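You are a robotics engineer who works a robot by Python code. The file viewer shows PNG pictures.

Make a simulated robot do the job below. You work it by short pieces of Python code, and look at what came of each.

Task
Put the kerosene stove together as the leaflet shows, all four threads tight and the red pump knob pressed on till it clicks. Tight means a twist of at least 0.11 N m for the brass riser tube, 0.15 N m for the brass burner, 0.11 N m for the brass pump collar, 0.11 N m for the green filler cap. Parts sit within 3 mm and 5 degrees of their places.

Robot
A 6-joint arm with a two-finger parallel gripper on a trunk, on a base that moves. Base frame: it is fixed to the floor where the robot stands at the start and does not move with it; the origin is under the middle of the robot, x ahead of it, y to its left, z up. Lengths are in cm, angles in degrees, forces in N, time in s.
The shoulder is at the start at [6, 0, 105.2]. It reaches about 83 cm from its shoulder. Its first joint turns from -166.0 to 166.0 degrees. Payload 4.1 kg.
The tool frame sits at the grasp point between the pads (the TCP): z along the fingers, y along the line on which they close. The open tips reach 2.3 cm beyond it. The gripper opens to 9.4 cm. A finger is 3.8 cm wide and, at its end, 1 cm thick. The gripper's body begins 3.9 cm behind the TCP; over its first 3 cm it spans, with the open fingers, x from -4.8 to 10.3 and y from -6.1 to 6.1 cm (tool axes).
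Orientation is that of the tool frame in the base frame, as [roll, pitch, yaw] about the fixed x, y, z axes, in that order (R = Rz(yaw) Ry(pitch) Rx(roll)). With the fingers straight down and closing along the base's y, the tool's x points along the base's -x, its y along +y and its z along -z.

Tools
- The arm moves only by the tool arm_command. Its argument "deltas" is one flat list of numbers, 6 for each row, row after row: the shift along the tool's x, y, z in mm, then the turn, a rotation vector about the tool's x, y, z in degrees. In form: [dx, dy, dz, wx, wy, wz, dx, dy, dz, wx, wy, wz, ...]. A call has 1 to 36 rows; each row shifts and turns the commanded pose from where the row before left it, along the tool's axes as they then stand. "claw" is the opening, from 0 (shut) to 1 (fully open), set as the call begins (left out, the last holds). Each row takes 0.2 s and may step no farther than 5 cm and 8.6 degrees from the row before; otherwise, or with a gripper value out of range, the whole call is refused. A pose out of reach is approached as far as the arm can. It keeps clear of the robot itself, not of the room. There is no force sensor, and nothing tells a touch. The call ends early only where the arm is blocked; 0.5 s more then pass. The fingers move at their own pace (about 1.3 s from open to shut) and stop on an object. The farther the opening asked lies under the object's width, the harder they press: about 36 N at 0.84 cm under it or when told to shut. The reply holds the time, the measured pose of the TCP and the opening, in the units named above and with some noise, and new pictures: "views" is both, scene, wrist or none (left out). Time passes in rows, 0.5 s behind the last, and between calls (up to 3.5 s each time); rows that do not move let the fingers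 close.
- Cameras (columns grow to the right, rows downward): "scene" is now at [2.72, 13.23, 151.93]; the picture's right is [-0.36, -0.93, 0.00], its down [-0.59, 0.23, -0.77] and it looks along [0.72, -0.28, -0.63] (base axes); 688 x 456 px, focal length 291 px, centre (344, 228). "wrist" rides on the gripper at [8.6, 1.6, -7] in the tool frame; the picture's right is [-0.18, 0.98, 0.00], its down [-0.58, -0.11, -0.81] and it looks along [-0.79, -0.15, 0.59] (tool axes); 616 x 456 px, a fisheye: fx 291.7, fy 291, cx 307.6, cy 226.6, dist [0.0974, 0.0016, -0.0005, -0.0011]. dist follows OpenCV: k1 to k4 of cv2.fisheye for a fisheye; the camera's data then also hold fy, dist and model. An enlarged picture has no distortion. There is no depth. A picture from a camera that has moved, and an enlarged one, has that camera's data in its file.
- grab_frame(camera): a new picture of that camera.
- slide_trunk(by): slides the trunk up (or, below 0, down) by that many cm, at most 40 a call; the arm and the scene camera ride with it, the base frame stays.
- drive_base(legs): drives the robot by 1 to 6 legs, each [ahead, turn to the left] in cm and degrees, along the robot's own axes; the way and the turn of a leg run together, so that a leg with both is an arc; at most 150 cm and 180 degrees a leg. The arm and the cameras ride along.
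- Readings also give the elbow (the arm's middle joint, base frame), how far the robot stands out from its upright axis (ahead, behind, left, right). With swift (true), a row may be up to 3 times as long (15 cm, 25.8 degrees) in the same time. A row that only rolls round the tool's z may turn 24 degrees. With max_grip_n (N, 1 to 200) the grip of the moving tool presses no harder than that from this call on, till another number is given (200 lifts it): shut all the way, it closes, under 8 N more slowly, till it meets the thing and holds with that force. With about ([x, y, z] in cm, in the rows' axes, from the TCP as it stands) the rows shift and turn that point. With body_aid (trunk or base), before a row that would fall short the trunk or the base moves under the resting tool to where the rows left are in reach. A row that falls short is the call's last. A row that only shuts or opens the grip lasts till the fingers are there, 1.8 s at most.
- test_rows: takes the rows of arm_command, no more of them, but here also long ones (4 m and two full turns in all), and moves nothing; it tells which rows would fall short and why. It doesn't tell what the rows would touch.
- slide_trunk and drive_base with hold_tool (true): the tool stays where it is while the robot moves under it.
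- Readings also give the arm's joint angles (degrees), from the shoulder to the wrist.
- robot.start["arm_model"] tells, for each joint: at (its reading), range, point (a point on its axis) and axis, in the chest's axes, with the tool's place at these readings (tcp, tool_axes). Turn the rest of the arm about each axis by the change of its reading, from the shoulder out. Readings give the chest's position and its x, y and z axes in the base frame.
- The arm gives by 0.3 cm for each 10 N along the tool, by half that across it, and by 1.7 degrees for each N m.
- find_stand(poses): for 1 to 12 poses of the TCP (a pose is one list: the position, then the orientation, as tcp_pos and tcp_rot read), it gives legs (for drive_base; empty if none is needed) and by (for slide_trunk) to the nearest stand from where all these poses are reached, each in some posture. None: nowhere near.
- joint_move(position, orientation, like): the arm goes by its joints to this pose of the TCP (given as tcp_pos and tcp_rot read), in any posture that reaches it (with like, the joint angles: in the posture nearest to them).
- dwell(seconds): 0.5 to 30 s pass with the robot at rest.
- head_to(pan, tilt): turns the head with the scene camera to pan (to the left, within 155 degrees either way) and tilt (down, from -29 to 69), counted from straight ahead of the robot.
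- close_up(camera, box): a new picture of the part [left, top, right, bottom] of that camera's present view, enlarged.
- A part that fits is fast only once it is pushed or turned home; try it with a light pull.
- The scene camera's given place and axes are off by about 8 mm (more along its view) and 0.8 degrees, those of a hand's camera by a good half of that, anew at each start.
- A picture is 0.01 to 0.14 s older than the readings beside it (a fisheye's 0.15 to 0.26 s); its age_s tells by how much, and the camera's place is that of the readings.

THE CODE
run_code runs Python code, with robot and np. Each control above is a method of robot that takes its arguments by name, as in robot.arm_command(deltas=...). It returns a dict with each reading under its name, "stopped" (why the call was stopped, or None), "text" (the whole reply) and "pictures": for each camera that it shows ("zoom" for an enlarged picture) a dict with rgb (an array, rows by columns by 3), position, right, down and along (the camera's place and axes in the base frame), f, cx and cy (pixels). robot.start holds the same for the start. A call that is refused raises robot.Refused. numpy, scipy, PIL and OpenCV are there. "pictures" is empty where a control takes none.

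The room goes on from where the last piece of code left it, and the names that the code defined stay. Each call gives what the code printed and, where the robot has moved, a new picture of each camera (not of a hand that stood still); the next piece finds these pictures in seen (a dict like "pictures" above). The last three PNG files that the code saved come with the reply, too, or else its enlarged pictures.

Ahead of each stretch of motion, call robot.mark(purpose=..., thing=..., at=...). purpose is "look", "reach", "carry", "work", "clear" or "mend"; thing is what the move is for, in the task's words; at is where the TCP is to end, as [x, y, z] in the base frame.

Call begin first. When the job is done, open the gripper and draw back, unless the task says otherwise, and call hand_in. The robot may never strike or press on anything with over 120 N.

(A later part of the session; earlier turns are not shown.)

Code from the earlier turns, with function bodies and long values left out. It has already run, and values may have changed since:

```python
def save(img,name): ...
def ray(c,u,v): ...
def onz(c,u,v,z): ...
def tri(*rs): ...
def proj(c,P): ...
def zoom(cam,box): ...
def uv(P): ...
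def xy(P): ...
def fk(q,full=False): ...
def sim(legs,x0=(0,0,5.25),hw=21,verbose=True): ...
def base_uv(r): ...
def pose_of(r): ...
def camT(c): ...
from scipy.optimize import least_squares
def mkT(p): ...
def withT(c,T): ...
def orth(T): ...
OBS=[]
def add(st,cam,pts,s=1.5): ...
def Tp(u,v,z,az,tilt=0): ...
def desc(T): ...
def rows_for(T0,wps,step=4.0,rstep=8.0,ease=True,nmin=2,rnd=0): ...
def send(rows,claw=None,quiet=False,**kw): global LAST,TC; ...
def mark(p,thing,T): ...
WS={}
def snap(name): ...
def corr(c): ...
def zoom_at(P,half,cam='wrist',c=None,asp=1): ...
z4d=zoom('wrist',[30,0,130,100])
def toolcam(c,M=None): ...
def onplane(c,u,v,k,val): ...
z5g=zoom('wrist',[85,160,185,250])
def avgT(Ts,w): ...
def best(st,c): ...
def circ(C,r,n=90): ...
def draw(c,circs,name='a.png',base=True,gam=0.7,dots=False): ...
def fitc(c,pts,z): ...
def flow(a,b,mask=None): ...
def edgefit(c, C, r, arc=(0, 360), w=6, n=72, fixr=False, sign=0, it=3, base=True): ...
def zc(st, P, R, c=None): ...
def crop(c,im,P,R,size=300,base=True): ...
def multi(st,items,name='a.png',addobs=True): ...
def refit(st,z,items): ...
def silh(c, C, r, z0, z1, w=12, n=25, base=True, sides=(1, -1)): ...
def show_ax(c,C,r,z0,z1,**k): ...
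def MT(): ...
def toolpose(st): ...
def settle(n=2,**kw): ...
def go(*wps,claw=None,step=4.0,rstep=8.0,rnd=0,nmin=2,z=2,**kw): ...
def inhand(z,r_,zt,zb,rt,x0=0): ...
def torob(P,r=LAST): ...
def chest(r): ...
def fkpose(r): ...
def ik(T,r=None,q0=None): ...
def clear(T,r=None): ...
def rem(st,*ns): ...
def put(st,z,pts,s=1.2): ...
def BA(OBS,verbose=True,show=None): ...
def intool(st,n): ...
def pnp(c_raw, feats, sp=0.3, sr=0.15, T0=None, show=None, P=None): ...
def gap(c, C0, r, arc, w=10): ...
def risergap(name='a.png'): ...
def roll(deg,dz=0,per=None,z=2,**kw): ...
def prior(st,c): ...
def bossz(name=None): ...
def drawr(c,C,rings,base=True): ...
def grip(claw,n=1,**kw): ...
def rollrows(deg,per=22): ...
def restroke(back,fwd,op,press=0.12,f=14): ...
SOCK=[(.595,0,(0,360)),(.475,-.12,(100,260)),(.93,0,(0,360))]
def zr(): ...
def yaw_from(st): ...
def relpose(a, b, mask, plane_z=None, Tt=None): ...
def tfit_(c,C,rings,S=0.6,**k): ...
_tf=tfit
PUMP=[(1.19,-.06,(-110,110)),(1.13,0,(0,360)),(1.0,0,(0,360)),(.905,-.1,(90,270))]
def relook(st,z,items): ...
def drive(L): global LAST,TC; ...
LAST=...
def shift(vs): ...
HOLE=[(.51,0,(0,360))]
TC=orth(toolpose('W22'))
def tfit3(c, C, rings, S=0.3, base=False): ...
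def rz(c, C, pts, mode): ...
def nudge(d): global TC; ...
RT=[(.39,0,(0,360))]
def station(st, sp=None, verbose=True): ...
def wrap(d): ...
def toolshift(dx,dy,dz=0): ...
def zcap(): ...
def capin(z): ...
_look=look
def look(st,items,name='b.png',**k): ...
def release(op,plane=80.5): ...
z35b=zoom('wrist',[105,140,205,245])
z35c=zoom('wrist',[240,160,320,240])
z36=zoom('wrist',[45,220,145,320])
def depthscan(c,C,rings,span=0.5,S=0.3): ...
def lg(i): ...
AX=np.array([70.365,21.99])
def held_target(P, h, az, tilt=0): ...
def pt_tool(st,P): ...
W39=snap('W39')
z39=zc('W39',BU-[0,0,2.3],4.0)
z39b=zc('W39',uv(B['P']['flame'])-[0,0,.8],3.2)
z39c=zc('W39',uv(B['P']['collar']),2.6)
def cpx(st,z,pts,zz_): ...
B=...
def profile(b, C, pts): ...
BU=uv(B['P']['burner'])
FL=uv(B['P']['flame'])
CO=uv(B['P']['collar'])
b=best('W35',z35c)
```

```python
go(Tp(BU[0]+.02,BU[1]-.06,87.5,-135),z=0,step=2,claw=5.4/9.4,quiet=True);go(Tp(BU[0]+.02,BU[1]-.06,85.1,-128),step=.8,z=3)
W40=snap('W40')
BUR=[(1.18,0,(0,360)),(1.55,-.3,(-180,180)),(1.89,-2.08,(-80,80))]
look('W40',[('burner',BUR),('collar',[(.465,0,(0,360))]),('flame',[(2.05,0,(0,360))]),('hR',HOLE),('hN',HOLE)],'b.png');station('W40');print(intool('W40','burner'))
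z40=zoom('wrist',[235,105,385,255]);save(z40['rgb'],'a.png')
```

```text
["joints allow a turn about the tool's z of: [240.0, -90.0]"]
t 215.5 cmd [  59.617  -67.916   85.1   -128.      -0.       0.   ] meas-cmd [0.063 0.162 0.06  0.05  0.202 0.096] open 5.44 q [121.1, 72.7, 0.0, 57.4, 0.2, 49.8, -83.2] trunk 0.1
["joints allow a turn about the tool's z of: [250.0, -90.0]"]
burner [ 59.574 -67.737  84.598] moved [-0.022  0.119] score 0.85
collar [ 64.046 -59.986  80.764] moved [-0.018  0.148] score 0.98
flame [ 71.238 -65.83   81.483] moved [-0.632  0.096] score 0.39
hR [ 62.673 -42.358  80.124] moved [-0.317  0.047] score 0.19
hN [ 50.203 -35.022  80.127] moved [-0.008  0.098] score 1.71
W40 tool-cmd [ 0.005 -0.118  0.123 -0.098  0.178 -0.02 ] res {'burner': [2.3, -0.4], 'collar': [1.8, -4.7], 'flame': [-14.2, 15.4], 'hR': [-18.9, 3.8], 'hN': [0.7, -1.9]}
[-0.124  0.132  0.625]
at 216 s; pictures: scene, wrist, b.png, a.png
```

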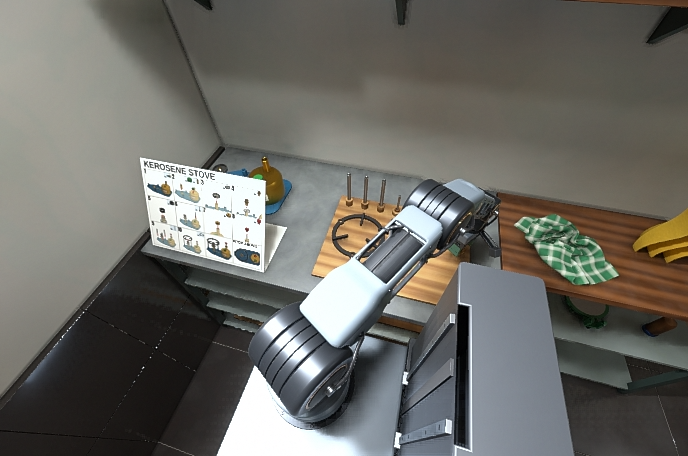

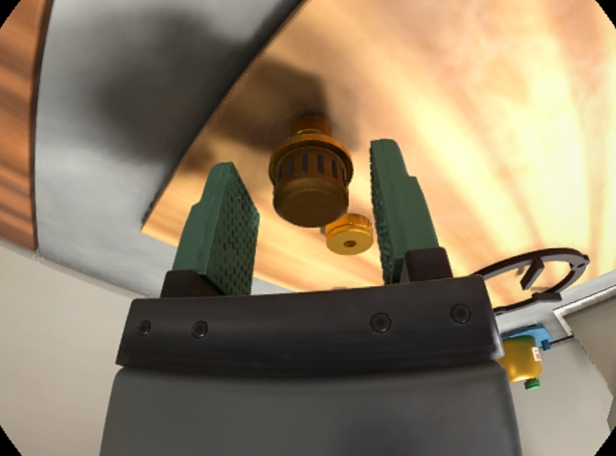

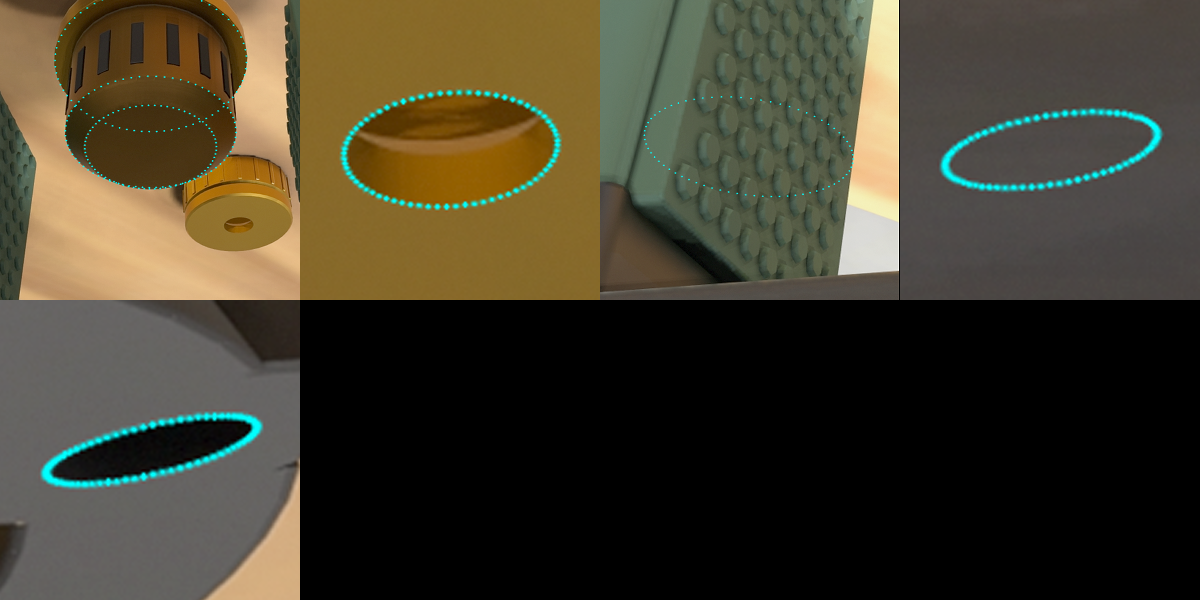

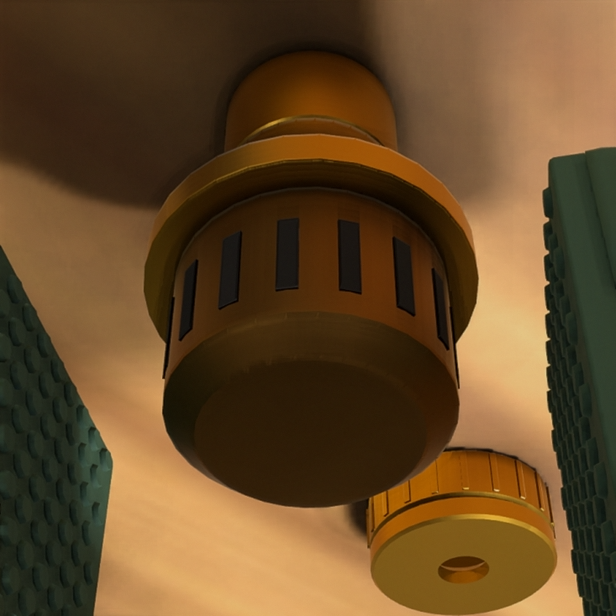

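```python
def hidden(st,P,R=0.6):
    Ti=np.linalg.inv(camT(best(st,WS[st]['cam']))@np.linalg.inv(MT()));cpos=MT()[:3,3];op=WS[st]['r']['opening']/2
    for q in circ(P,R,9):
        p=(Ti@np.r_[q,1])[:3];S=cpos+(p-cpos)*np.linspace(0,1,400)[:,None]
        if np.any((np.abs(S[:,0])<1.9)&(np.abs(S[:,1])>op)&(np.abs(S[:,1])<op+np.where(S[:,2]<0,1.4,1.05))&(S[:,2]<2.1)&(S[:,2]>-4)): return True
        if np.any((np.abs(S[:,0])<3.0)&(np.abs(S[:,1])<5.9)&(S[:,2]<-3.9)&(S[:,2]>-12)): return True
    return False
def look(st,items,name='b.png',**k):
    B['CP'].pop(st,None);b=best(st,WS[st]['cam']);ok=[]
    for it in items:
        P=xy(it[2]) if len(it)>2 else B['P'][it[0]];p=proj(b,P)[0]
        if not(12<p[0]<604 and 11<p[1]<440): print(it[0],'out of view')
        elif hidden(st,P,min(it[1][0][0],1.0)): print(it[0],'hidden')
        else: ok.append(it)
    return _look(st,ok,name,**k)
rem('W40','flame','hR');put('W40',W40,dict(bFR=(141,232)),0.8);station('W40');c_=intool('W40','burner');print(c_)
c=toolcam(z40);C,sc,_=_tf(c,c_,BUR,0.2,base=False);print(C)
NUTR=1.2
e1,e2=silh(c,C,1.2,C[2]+4.4,C[2]+4.8,base=False);print('nut r',np.linalg.norm(C[:2]-c['position'][:2])*np.sin((e1-e2)/2))
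print(gap(c,[C[0],C[1],C[2]+5.23],1.2,(-50,50)))
go(toolshift(C[0],C[1],0.2),z=1,quiet=True);grip(0,n=3,max_grip_n=18)
z41=zoom('wrist',[235,105,385,255]);c=toolcam(z41)
def scan(c,C0,rings,zs_):
    out=[]
    for z_ in zs_:
        o,d=c['position'],np.array(C0)-c['position'];C=o+d*(z_-o[2])/d[2];C,sc,_=_tf(c,C,rings,0.15,base=False);out.append((sc,C));print('  ',C,round(sc,3))
    return max(out,key=lambda x:x[0])[1]
BURF=BUR+[(1.2,-5.23,(-55,55)),(1.89,-2.5,(-60,60))]
BURFt=[(r_,-dz,a) for r_,dz,a in BURF]
C=scan(c,_tf(c,[0,0,.45],BURFt,.3,base=False)[0],BURFt,[.3,.375,.45,.525,.6,.675]);save(drawr(c,C,BURFt,base=False),'a.png')
```

```text
W40 tool-cmd [ 0.069 -0.04   0.029  0.033  0.049  0.014] res {'burner': [0.7, 0.6], 'collar': [-1.2, -0.6], 'hN': [0.6, 0.2], 'bFR': [-0.6, -0.3]}
[-0.024  0.132  0.531]
[-0.014  0.092  0.531]
nut r 1.1117295271942176
(array([-0.014,  0.13 ,  5.666]), 0.2733102754188528)
["joints allow a turn about the tool's z of: [250.0, -90.0]"]
t 218.5 cmd [  59.553  -67.848   84.9   -128.      -0.       0.   ] meas-cmd [-0.044  0.099 -0.02   0.05   0.123  0.158] open 3.0 q [121.1, 72.9, 0.0, 57.6, 0.2, 49.5, -83.1] trunk 0.1
["joints allow a turn about the tool's z of: [250.0, -90.0]"]
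   [-0.051 -0.071  0.3  ] 0.613
   [-0.127 -0.107  0.375] 0.521
   [-0.347 -0.09   0.45 ] 0.562
   [-0.473 -0.105  0.525] 0.568
   [-0.569 -0.12   0.6  ] 0.597
   [-0.674 -0.131  0.675] 0.577
at 219 s; pictures: scene, wrist, a.png
```

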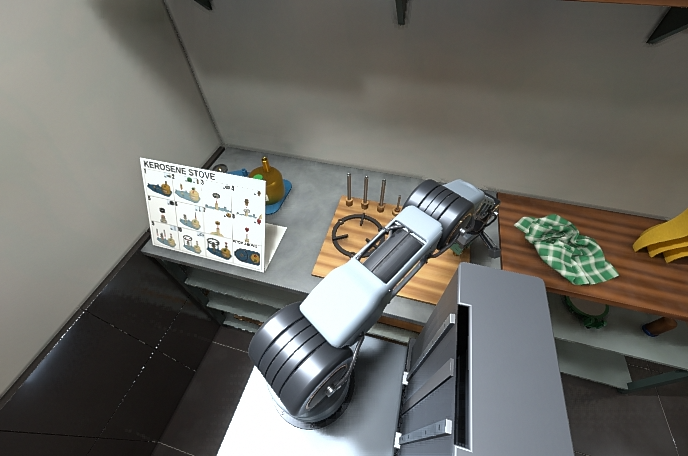

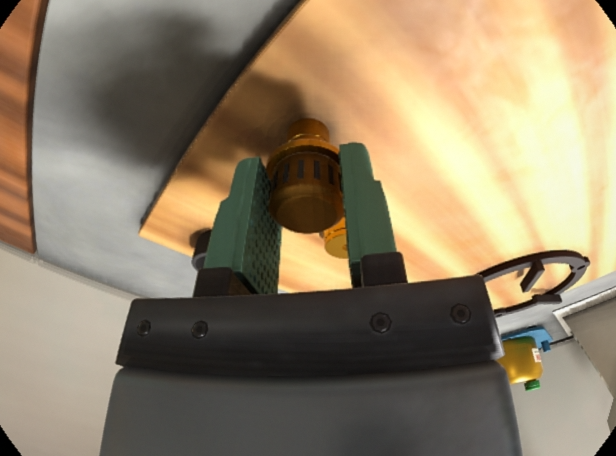

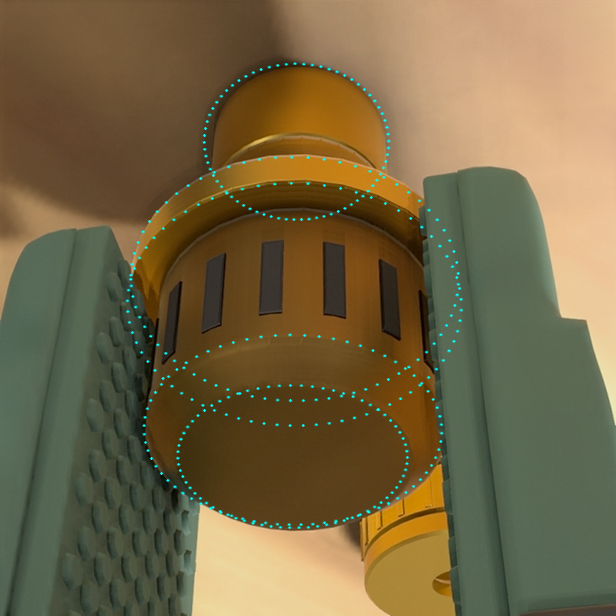

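```python
Wn=robot.grab_frame(camera='wrist')['pictures']['wrist']
m=np.full((456,616),255,'uint8');m[105:,165:455]=0;m[265:,100:505]=0;m[:30,:40]=0;m[:30,-40:]=0;m[420:]=0
x,_,_=relpose(W40,Wn,m,79.5);print(x,(np.linalg.inv(mkT(x))@np.r_[c_,1])[:3])
BURT=[(1.18,0,(0,360)),(1.55,.3,[(-40,40),(140,220)]),(1.89,2.08,(-40,40)),(1.89,2.5,(-40,40)),(1.11,5.2,(-60,60))]
C=scan(c,_tf(c,[0,0,.28],BURT,.2,base=False)[0],BURT,[.16,.22,.28,.34,.4]);save(drawr(c,C,BURT,base=False),'a.png')
mark('carry','brass burner',Tp(70.37,21.99,93,0))
d=desc(TC);go(Tp(d[0],d[1],89.5,-128),Tp(63,-52,102,-110),Tp(68,-30,104,-75),rnd=1,z=0,step=4.3)
r=shift(9)
```

```text
[-0.005  0.049  0.281 -0.06  -0.072 -0.001] [-0.018  0.083  0.25 ]
   [ 0.081 -0.008  0.16 ] 0.891
   [-0.    -0.016  0.22 ] 0.761
   [-0.048 -0.069  0.28 ] 0.613
   [-0.112 -0.115  0.34 ] 0.505
   [-0.276 -0.071  0.4  ] 0.524
t 221.6 cmd [ 68. -30. 104. -75.  -0.  -0.] meas-cmd [ 0.106  0.056  0.17   0.25   0.079 -0.289] open 3.0 q [82.7, 53.0, 0.0, 60.3, -0.2, 66.8, -97.8] trunk 0.1
["joints allow a turn about the tool's z of: [270.0, -70.0]"]
legs [[np.float64(1.0), np.float64(-0.44)], [45.5, 0]] from 9.0 -43.5 90.1 to u 9.28
None base [9.213 2.032] [9.363 2.367] 89.55 89.65
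TC [ 68.411  15.434 104.    -75.412  -0.     -0.   ] meas-TC [-0.038 -0.093  0.16   0.062 -0.097 -0.025] [82.8, 53.0, 0.0, 60.3, -0.1, 66.8, -97.7]
chest z [0.0001, -0.0004, 1.0]
at 225 s; pictures: scene, wrist, a.png
```

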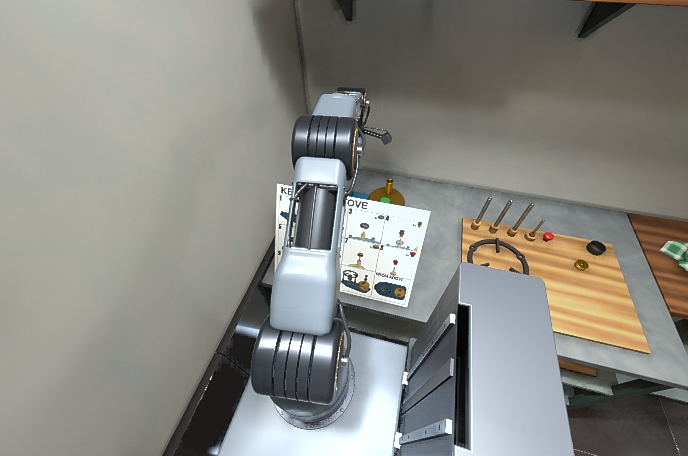

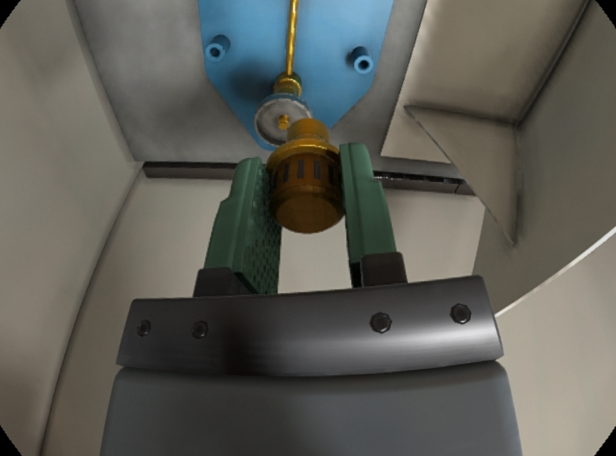

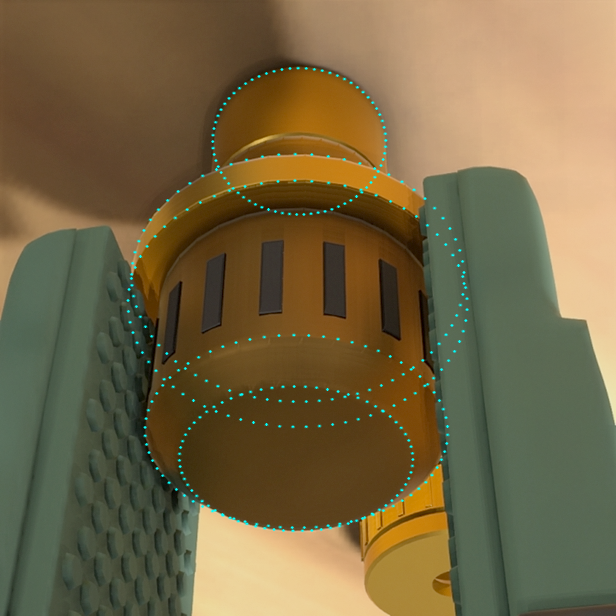

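```python
hb=[0.02,-0.015,5.43]
go(held_target([*AX,93.0],hb,-6),step=3,z=0,quiet=True);go(held_target([*AX,91.3],hb,-1),step=.8,z=3)
W41=snap('W41')
look('W41',[('rtop',RT),('sN',SOCK),('sL',SOCK),('sF',SOCK),('pump',PUMP)],'b.png');station('W41');print(intool('W41','rtop'))
z41b=zoom('wrist',[240,60,380,200]);draw(toolcam(z41b),[(hb,1.11),(intool('W41','rtop'),.39)],base=False);
```

```text
["joints allow a turn about the tool's z of: [330.0, -10.0]"]
t 228.6 cmd [70.345 21.975 96.73  -1.    -0.    -0.   ] meas-cmd [-0.095 -0.065  0.07   0.05  -0.105 -0.298] open 3.0 q [77.0, 67.0, 0.0, 46.5, -0.3, 66.6, -166.3] trunk 0.1
["joints allow a turn about the tool's z of: [330.0, 0.0]"]
sN hidden
sF out of view
pump out of view
rtop [70.339 22.082 88.304] moved [-0.02   0.084] score 1.57
sL [70.638 30.588 82.277] moved [-0.051  0.091] score 0.75
W41 tool-cmd [ 0.025 -0.102  0.11   0.02  -0.024 -0.247] res {'rtop': [0.2, 0.9], 'sL': [-0.1, -1.3]}
[-0.01  -0.161  8.536]
at 229 s; pictures: scene, wrist, b.png, a.png
```

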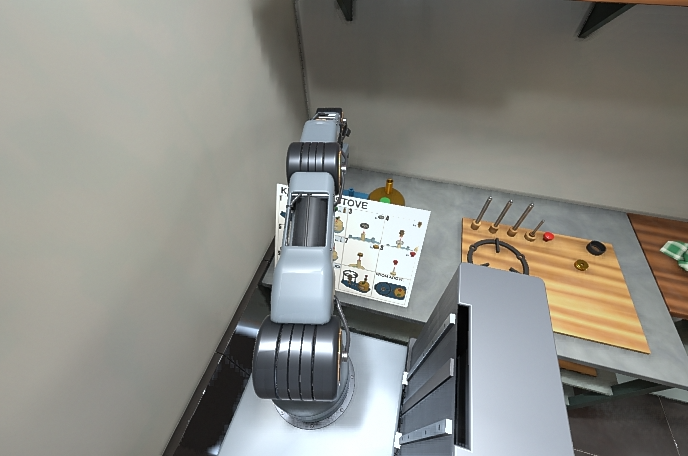

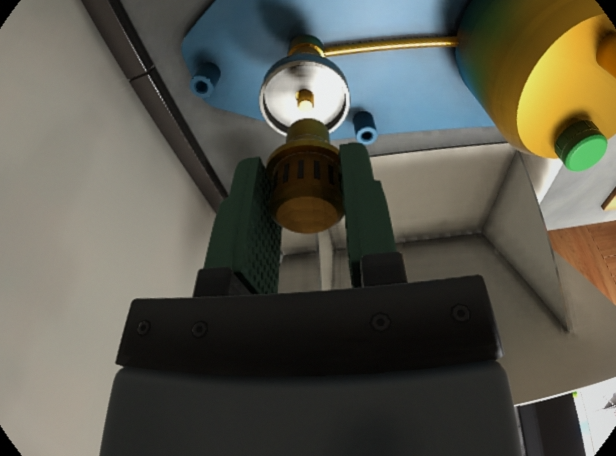

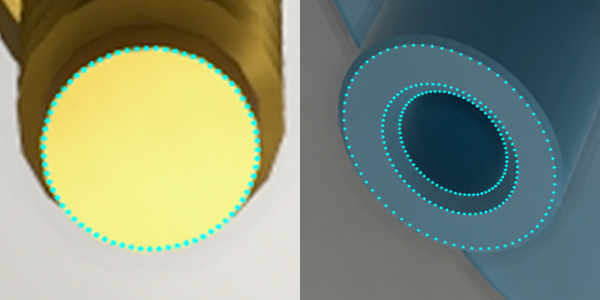

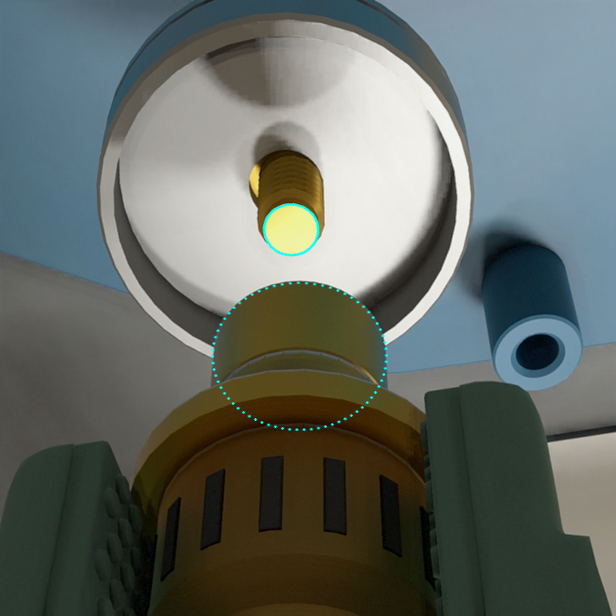

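```python
_look('W41',[('sN',[(.595,0,(0,360)),(.475,-.12,(100,260))])],None);station('W41');s_=intool('W41','rtop');print(s_)
go(toolshift(s_[0]-hb[0],s_[1]-hb[1],s_[2]-hb[2]-0.35),step=.7,z=2)
W42=snap('W42')
look('W42',[('sL',SOCK),('boss',[(1.5,-2.0,(-70,70)),(1.5,-.06,(-70,70))])],'b.png');station('W42');print(intool('W42','rtop'))
z42=zoom('wrist',[240,60,380,200]);draw(toolcam(z42),[(hb,1.11),(intool('W42','rtop')+[0,0,1.13],.553),(intool('W42','rtop')+[0,0,.35],2.75)],base=False);
```

```text
sN [62.852 18.048 82.276] moved [0.028 0.027] score 1.26
W41 tool-cmd [ 0.045 -0.107  0.146  0.032 -0.048 -0.276] res {'rtop': [-0.6, 0.5], 'sL': [0.2, -1.4], 'sN': [0.9, 0.7]}
[-0.027 -0.171  8.571]
t 230.3 cmd [70.3   22.132 93.939 -1.    -0.    -0.   ] meas-cmd [-0.051 -0.212  0.211  0.05  -0.105 -0.298] open 3.0 q [77.0, 69.8, 0.0, 46.0, -0.3, 64.3, -166.3] trunk 0.1
["joints allow a turn about the tool's z of: [330.0, 0.0]"]
sL [70.691 30.502 82.277] moved [0.002 0.005] score 0.74
boss [70.359 22.042 81.488] moved [-0.009  0.05 ] score 0.91
W42 tool-cmd [ 0.021 -0.183  0.118  0.035 -0.069 -0.243] res {'sL': [-0.5, 0.7], 'boss': [0.6, -0.6]}
[ 0.043 -0.075  5.753]
at 230 s; pictures: scene, wrist, b.png, a.png
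```

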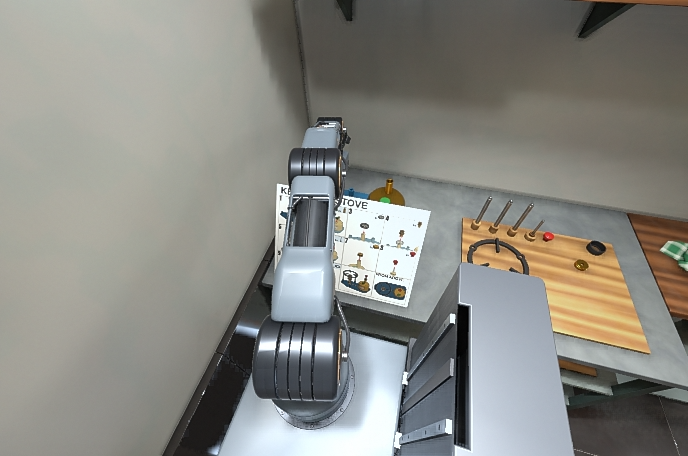

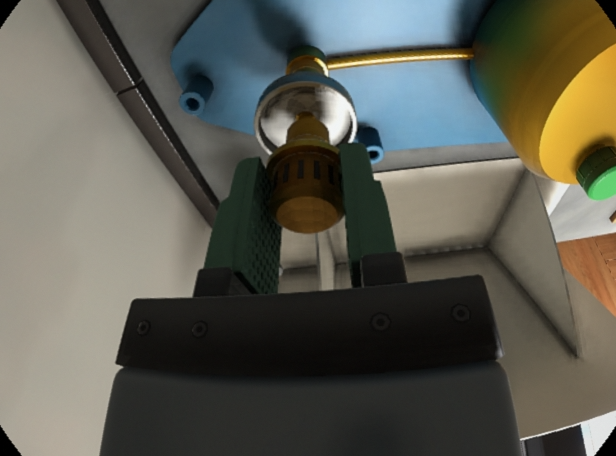

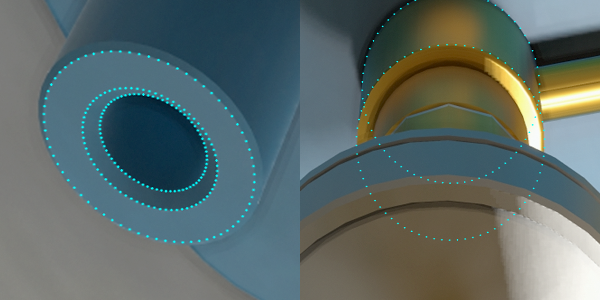

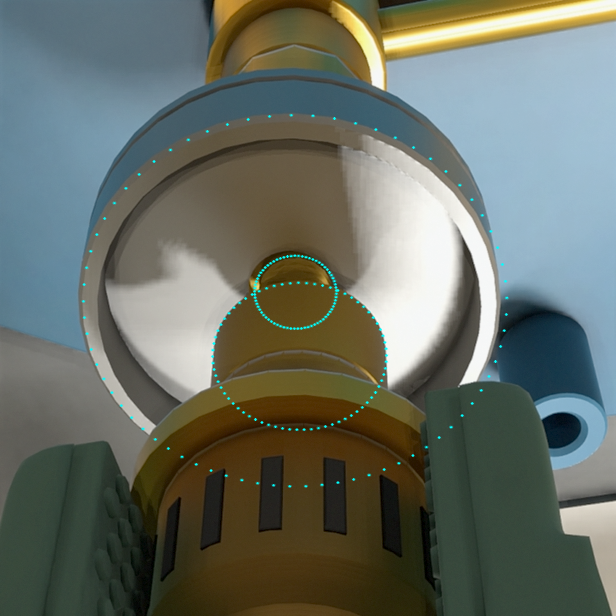

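```python
go(toolshift(0.02,-.05,1.12),step=.28)
W43=snap('W43');WS['W43']['contact']=True
BOSS2=[(1.5,-2.0,(-70,70)),(1.5,-.06,(-70,70))]
look('W43',[('sL',SOCK),('boss',BOSS2)],None);station('W43');print(intool('W43','rtop'))
def zbu(): return zoom('wrist',[240,80,375,215])
za=zbu();c=toolcam(za);print(gap(c,hb,1.11,(-55,55),w=8));save(za['rgb'],'a.png')
```

```text
t 232.0 cmd [70.321 22.182 92.819 -1.    -0.    -0.   ] meas-cmd [-0.151 -0.279  0.201  0.05  -0.105 -0.298] open 3.02 q [76.9, 71.2, 0.0, 45.3, -0.4, 63.8, -166.2] trunk 0.1
["joints allow a turn about the tool's z of: [330.0, 0.0]"]
sL [70.58  30.472 82.277] moved [-0.108 -0.025] score 0.70
boss [70.264 21.964 81.488] moved [-0.104 -0.028] score 0.90
W43 tool-cmd [ 0.01  -0.192  0.241  0.062 -0.092 -0.301] res {'sL': [-0.2, -0.1], 'boss': [0.1, 0.0]}
[ 0.034 -0.035  4.755]
(array([ 0.02 , -0.039,  5.473]), 0.17842558013018764)
at 232 s; pictures: scene, wrist, a.png
```

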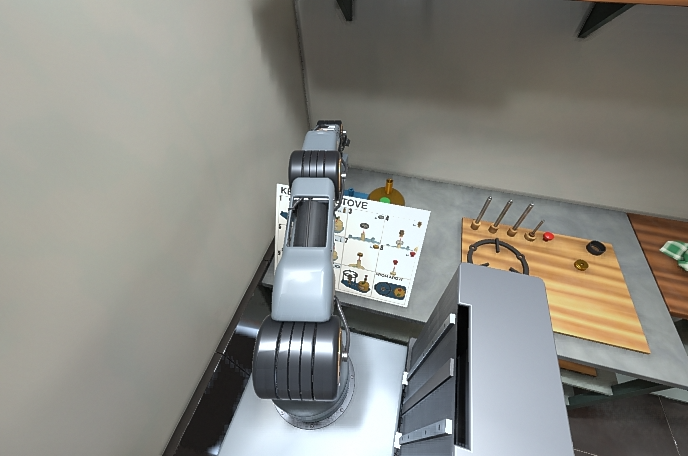

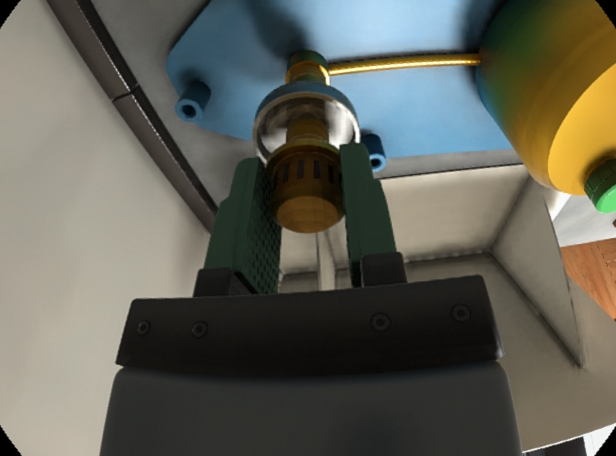

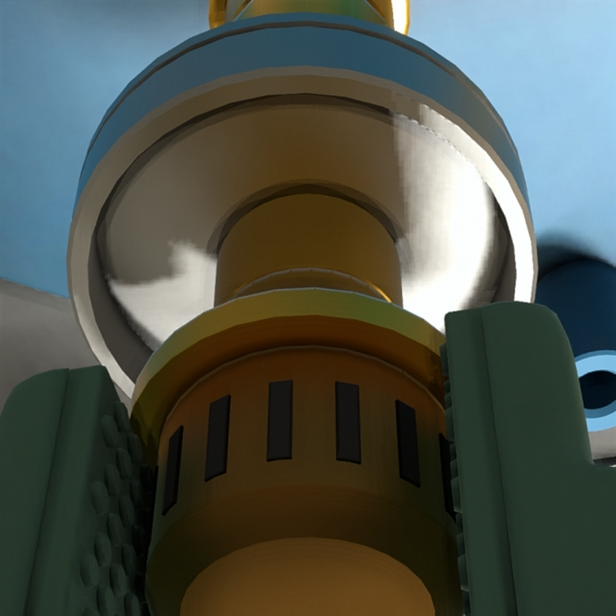

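```python
mark('work','brass burner',TC)
send(np.vstack([[[0,.5,1.0,0,0,0]],rollrows(335,18),np.zeros((2,6))]),max_grip_n=16)
def bu_check(n,items):
    snap(n);WS[n]['contact']=True;look(n,items,None);station(n);s=intool(n,'rtop');z=zbu();f,_=gap(toolcam(z),[s[0],s[1],BUZ],1.11,(-55,55),w=16);print('stud',s,'foot',f,'depth %.3f'%(f[2]-s[2]));return z
BUZ=5.47
zb_=bu_check('W44',[('sL',SOCK),('sF',SOCK),('sN',SOCK),('boss',BOSS2)]);save(np.hstack([za['rgb'],zb_['rgb']]),'a.png')
```

```text
t 236.8 cmd [70.32  22.132 92.719 24.    -0.    -0.   ] meas-cmd [-0.237 -0.157  0.281  0.05  -0.101 -0.264] open 3.05 q [77.0, 71.2, 0.0, 45.5, -0.2, 63.4, 168.7] trunk 0.1
["joints allow a turn about the tool's z of: [0.0, -340.0]"]
sF out of view
sL [70.608 30.54  82.277] moved [-0.081  0.043] score 0.75
sN [62.679 17.817 82.276] moved [-0.145 -0.204] score 0.37
boss [70.266 22.024 81.488] moved [-0.102  0.032] score 0.91
W44 tool-cmd [-0.079 -0.101  0.049  0.003  0.007 -0.192] res {'sL': [-0.4, 0.9], 'sN': [-10.8, -0.7], 'boss': [7.8, -0.6]}
stud [0.1   0.063 4.463] foot [ 0.1   -0.008  5.329] depth 0.865
at 237 s; pictures: scene, wrist, a.png
```

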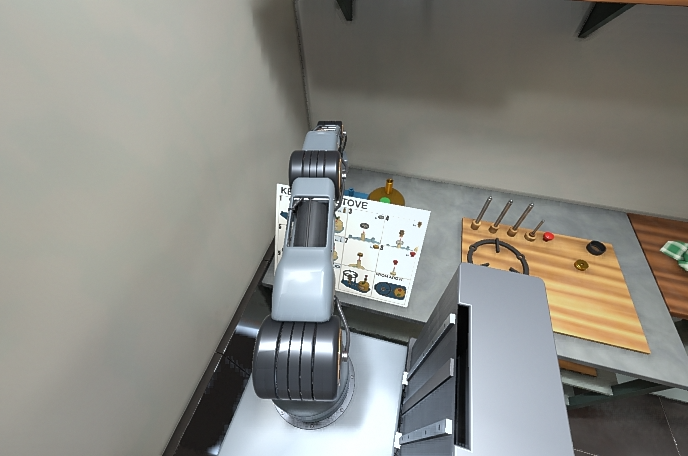

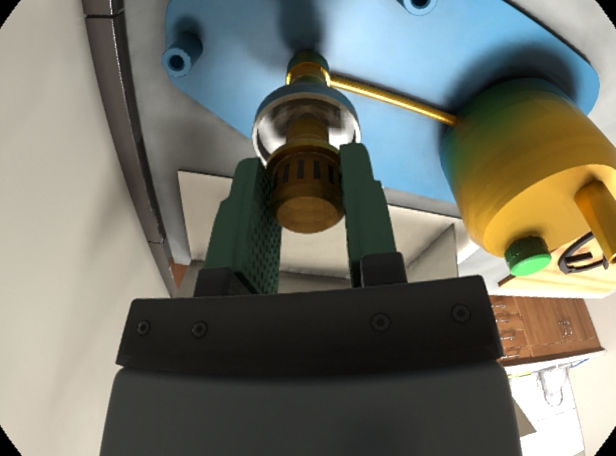

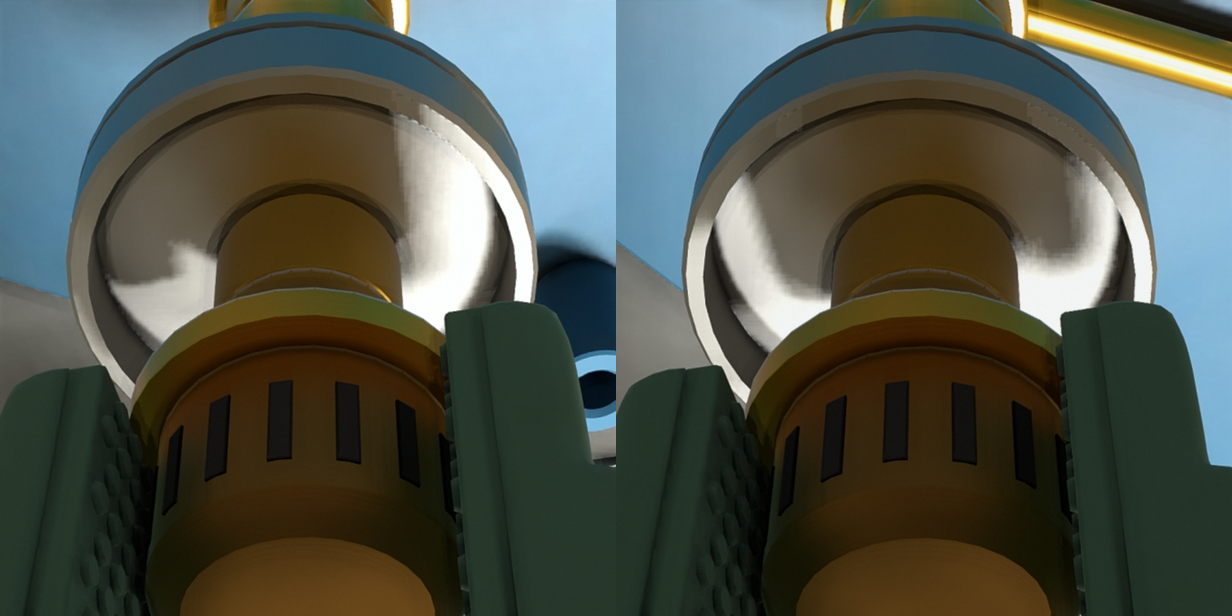

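```python
rem('W44','sN');station('W44');print(intool('W44','rtop'))
send(np.vstack([np.zeros((1,6)),rollrows(-337),[[0,0,-1.0,0,0,0]],np.zeros((2,6))]),claw=4.7/9.4)
def bu_fit():
    z=zoom('wrist',[235,105,385,255]);c=toolcam(z);C=scan_(c,_tf(c,[0,0,.25],BURT,.3,base=False)[0],BURT,np.arange(0,.55,.05));print('burner top in tool',C);return z,C
def scan_(c,C0,rings,zs_):
    out=[]
    for z_ in zs_:
        o,d=c['position'],np.array(C0)-c['position'];C=o+d*(z_-o[2])/d[2];C,sc,_=_tf(c,C,rings,0.12,base=False);out.append((sc,C))
    return max(out,key=lambda x:x[0])[1]
z,C=bu_fit();save(drawr(toolcam(z),C,BURT,base=False),'a.png')
zb_=bu_check('W45',[('sL',SOCK),('boss',BOSS2)])
```

```text
W44 tool-cmd [ 0.01  -0.149  0.194  0.122 -0.018 -0.213] res {'sL': [-0.2, 0.6], 'boss': [0.3, -0.8]}
[ 0.041 -0.017  4.608]
t 241.6 cmd [70.32  22.132 92.819  1.    -0.    -0.   ] meas-cmd [-0.044 -0.069  0.171  0.45  -0.1   -0.003] open 4.74 q [77.0, 71.2, 0.0, 45.5, 0.0, 63.4, -168.6] trunk 0.1
["joints allow a turn about the tool's z of: [340.0, 0.0]"]
burner top in tool [0.064 0.067 0.2  ]
sL [70.645 30.474 82.277] moved [-0.043 -0.024] score 0.70
boss [70.326 21.961 81.488] moved [-0.042 -0.031] score 0.92
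W45 tool-cmd [ 0.012 -0.06   0.106  0.436 -0.051 -0.062] res {'sL': [-0.0, -0.0], 'boss': [-0.1, -0.0]}
stud [0.029 0.069 4.621] foot [0.029 0.063 5.457] depth 0.835
at 242 s; pictures: scene, wrist, a.png
```

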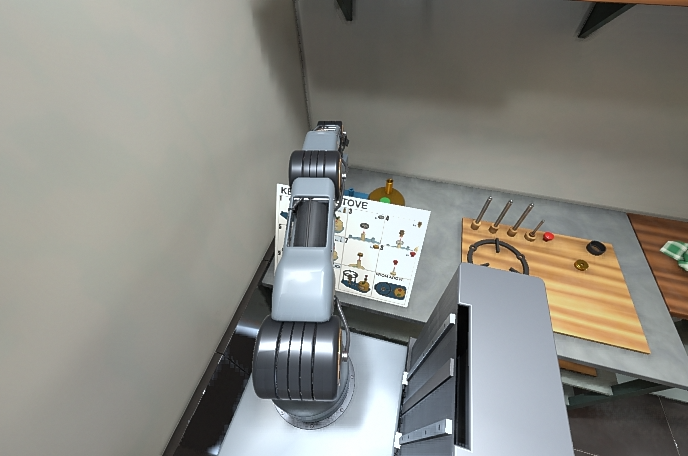

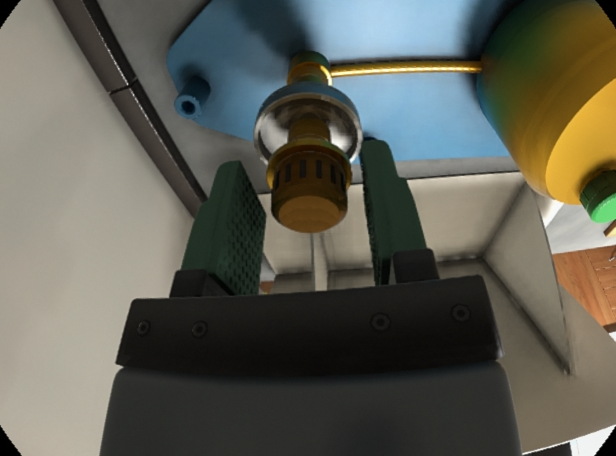

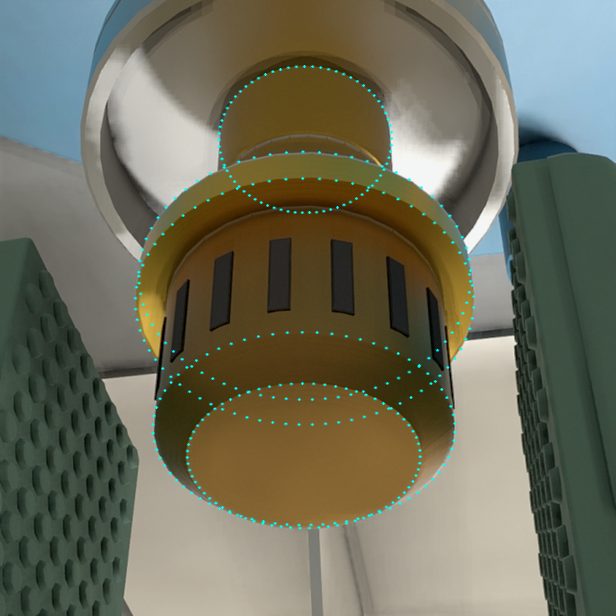

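```python
send([[0,.5,-.5,0,0,0]],quiet=True)
send(np.zeros((1,6)),claw=0,max_grip_n=16)
za=zbu()
if 2.9<LAST['opening']<3.25:
    send(np.vstack([[[0,0,1.1,0,0,0]],rollrows(338,18),np.zeros((2,6))]))
    zb_=bu_check('W46',[('sL',SOCK),('boss',BOSS2)]);save(np.hstack([za['rgb'],zb_['rgb']]),'a.png')
```

```text
["joints allow a turn about the tool's z of: [340.0, 0.0]"]
t 243.4 cmd [70.321 22.082 92.869  1.    -0.    -0.   ] meas-cmd [-0.198 -0.213  0.171  0.35  -0.1   -0.002] open 3.04 q [77.1, 71.1, 0.0, 45.6, 0.0, 63.4, -168.6] trunk 0.1
["joints allow a turn about the tool's z of: [340.0, 0.0]"]
t 248.1 cmd [70.321 22.082 92.759 23.    -0.    -0.   ] meas-cmd [-0.236 -0.127  0.071  0.05   0.092  0.039] open 3.03 q [77.1, 71.1, 0.0, 45.9, 0.0, 63.0, 169.7] trunk 0.1
["joints allow a turn about the tool's z of: [0.0, -340.0]"]
sL [70.694 30.457 82.277] moved [ 0.006 -0.04 ] score 0.76
boss [70.298 21.954 81.488] moved [-0.071 -0.038] score 0.92
W46 tool-cmd [-0.05  -0.147  0.054  0.104  0.161  0.046] res {'sL': [-0.5, 2.5], 'boss': [0.5, -3.3]}
stud [ 0.092 -0.026  4.509] foot [ 0.092 -0.014  5.415] depth 0.906
at 248 s; pictures: scene, wrist, a.png
```

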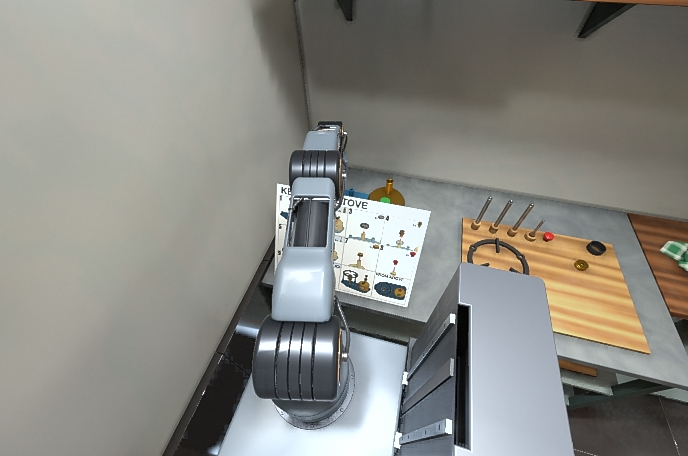

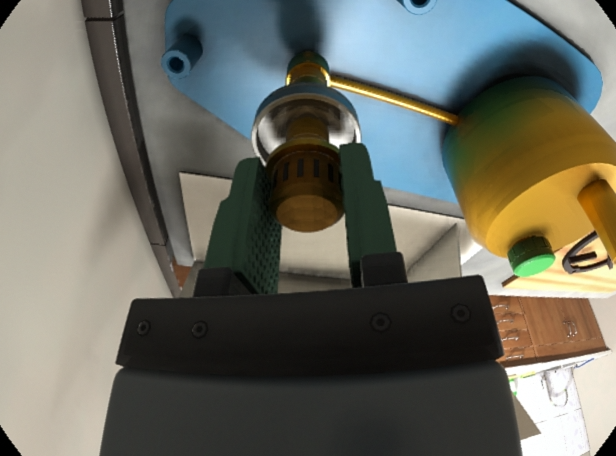

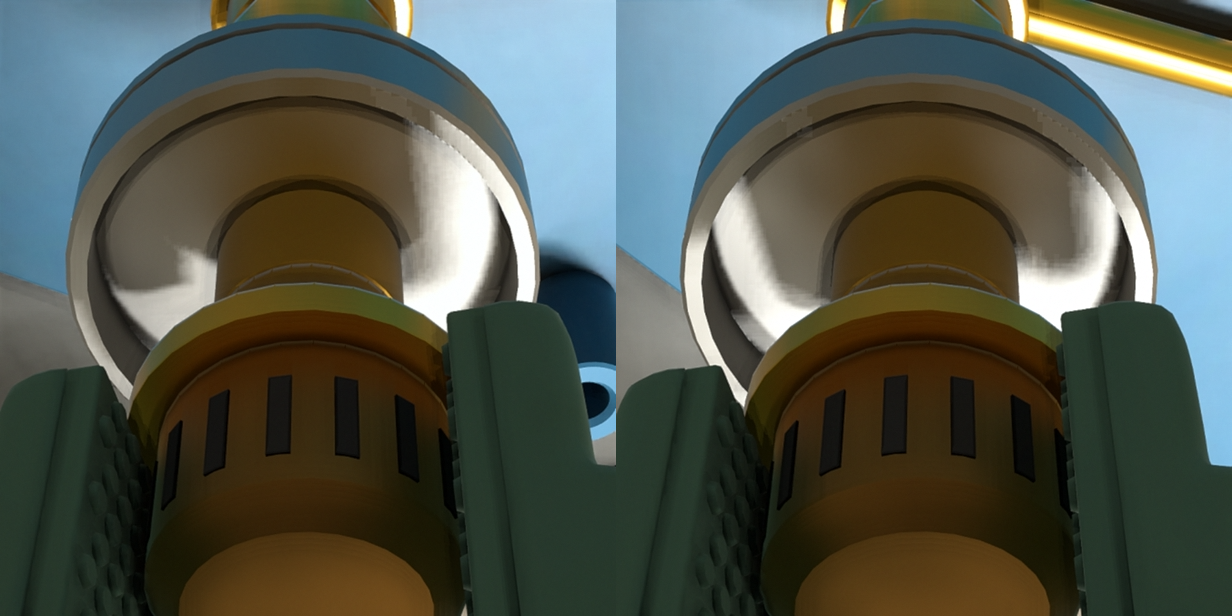

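```python
send(np.vstack([np.zeros((1,6)),rollrows(-338)]),claw=4.4/9.4,quiet=True)
send(np.zeros((1,6)),claw=0,max_grip_n=16)
za=zbu()
if 2.9<LAST['opening']<3.25:
    send(np.vstack([[[0,0,1.2,0,0,0]],rollrows(338,18),np.zeros((2,6))]))
    zb_=bu_check('W47',[('sL',SOCK),('boss',BOSS2)]);save(np.hstack([za['rgb'],zb_['rgb']]),'a.png')
```

```text
["joints allow a turn about the tool's z of: [340.0, 0.0]"]
t 254.3 cmd [70.321 22.082 92.759  1.    -0.    -0.   ] meas-cmd [-0.163 -0.16   0.141 -0.15   0.001 -0.1  ] open 3.03 q [77.0, 71.0, 0.0, 46.1, -0.1, 62.9, -168.2] trunk 0.1
["joints allow a turn about the tool's z of: [340.0, 0.0]"]
t 259.0 cmd [70.321 22.082 92.639 23.    -0.    -0.   ] meas-cmd [-0.105 -0.135  0.041 -0.05  -0.368 -0.156] open 3.03 q [77.0, 71.6, 0.0, 45.1, -0.1, 63.7, 169.9] trunk 0.1
["joints allow a turn about the tool's z of: [0.0, -340.0]"]
sL [70.685 30.451 82.277] moved [-0.003 -0.046] score 0.76
boss [70.336 21.943 81.488] moved [-0.032 -0.049] score 0.92
W47 tool-cmd [-0.035 -0.129 -0.009 -0.078 -0.273 -0.124] res {'sL': [-0.2, 0.9], 'boss': [0.1, -1.1]}
stud [ 0.107 -0.015  4.325] foot [ 0.107 -0.014  5.426] depth 1.101
at 259 s; pictures: scene, wrist, a.png
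```

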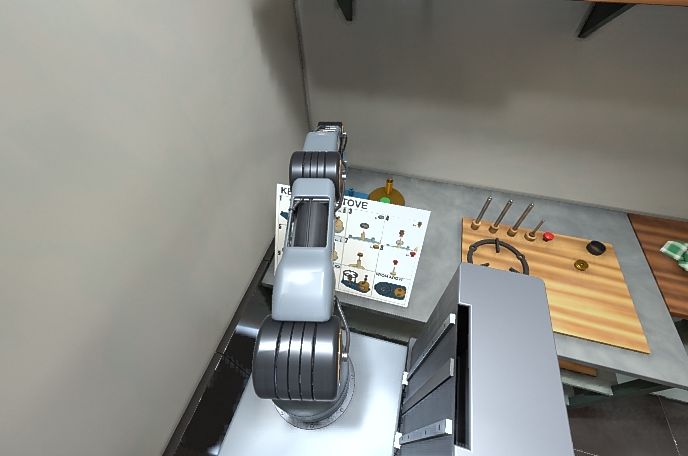

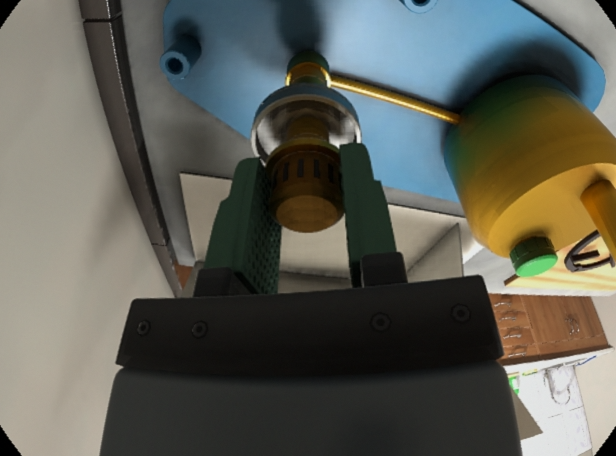

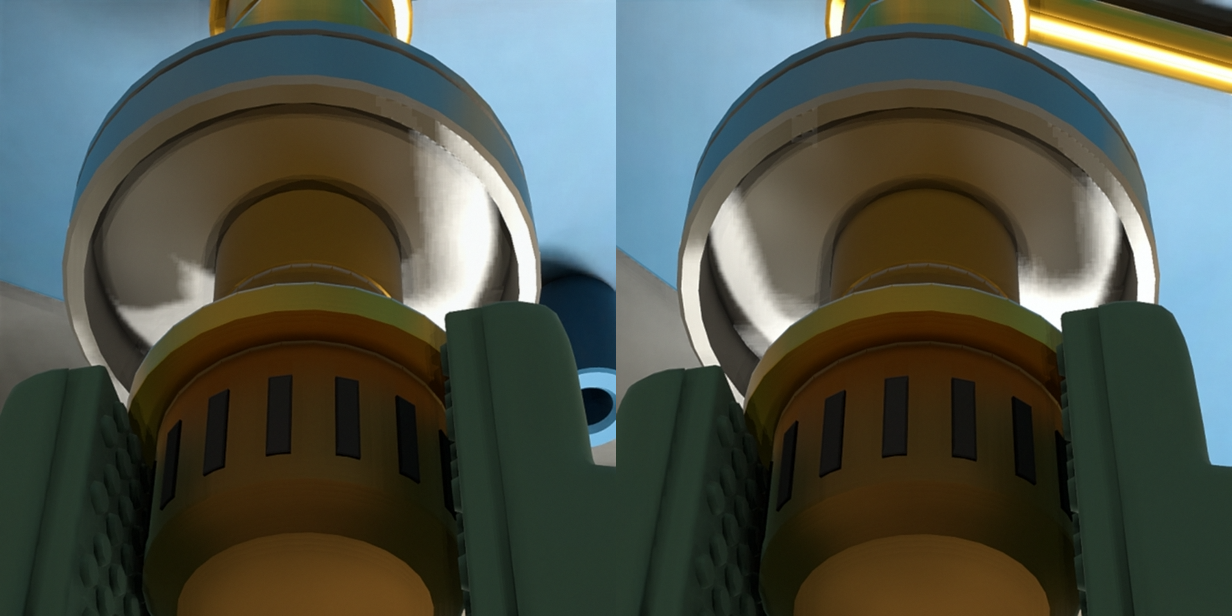

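```python
send(np.vstack([np.zeros((1,6)),rollrows(-250)]),claw=4.4/9.4,quiet=True)
send(np.zeros((1,6)),claw=0,max_grip_n=22)
za=zbu()
if 2.9<LAST['opening']<3.25:
    send(np.vstack([rollrows(60,14),rollrows(20,5),np.zeros((2,6))]))
    zb_=bu_check('W48',[('sL',SOCK),('sN',SOCK),('boss',BOSS2)]);save(np.hstack([za['rgb'],zb_['rgb']]),'a.png')
```

```text
["joints allow a turn about the tool's z of: [250.0, -90.0]"]
t 264.2 cmd [ 70.321  22.082  92.639 -87.     -0.     -0.   ] meas-cmd [-0.072 -0.162  0.271 -0.05  -0.09  -0.205] open 3.04 q [77.0, 71.4, 0.0, 45.2, -0.1, 63.5, -80.4] trunk 0.1
["joints allow a turn about the tool's z of: [250.0, -90.0]"]
t 267.2 cmd [  70.321   22.082   92.639 -167.      -0.      -0.   ] meas-cmd [-0.069 -0.091  0.261  0.25  -0.195 -0.046] open 3.01 q [77.0, 71.6, 0.0, 45.0, 0.0, 63.6, -0.6] trunk 0.1
["joints allow a turn about the tool's z of: [170.0, -170.0]"]
sN out of view
sL [70.711 30.535 82.277] moved [0.022 0.038] score 0.59
boss [70.373 22.015 81.488] moved [0.005 0.024] score 0.92
W48 tool-cmd [ 0.001 -0.089  0.133  0.307 -0.204 -0.01 ] res {'sL': [-0.0, -0.5], 'boss': [-0.0, 0.6]}
stud [-0.052 -0.005  4.468] foot [-0.052  0.003  5.61 ] depth 1.143
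at 267 s; pictures: scene, wrist, a.png
```

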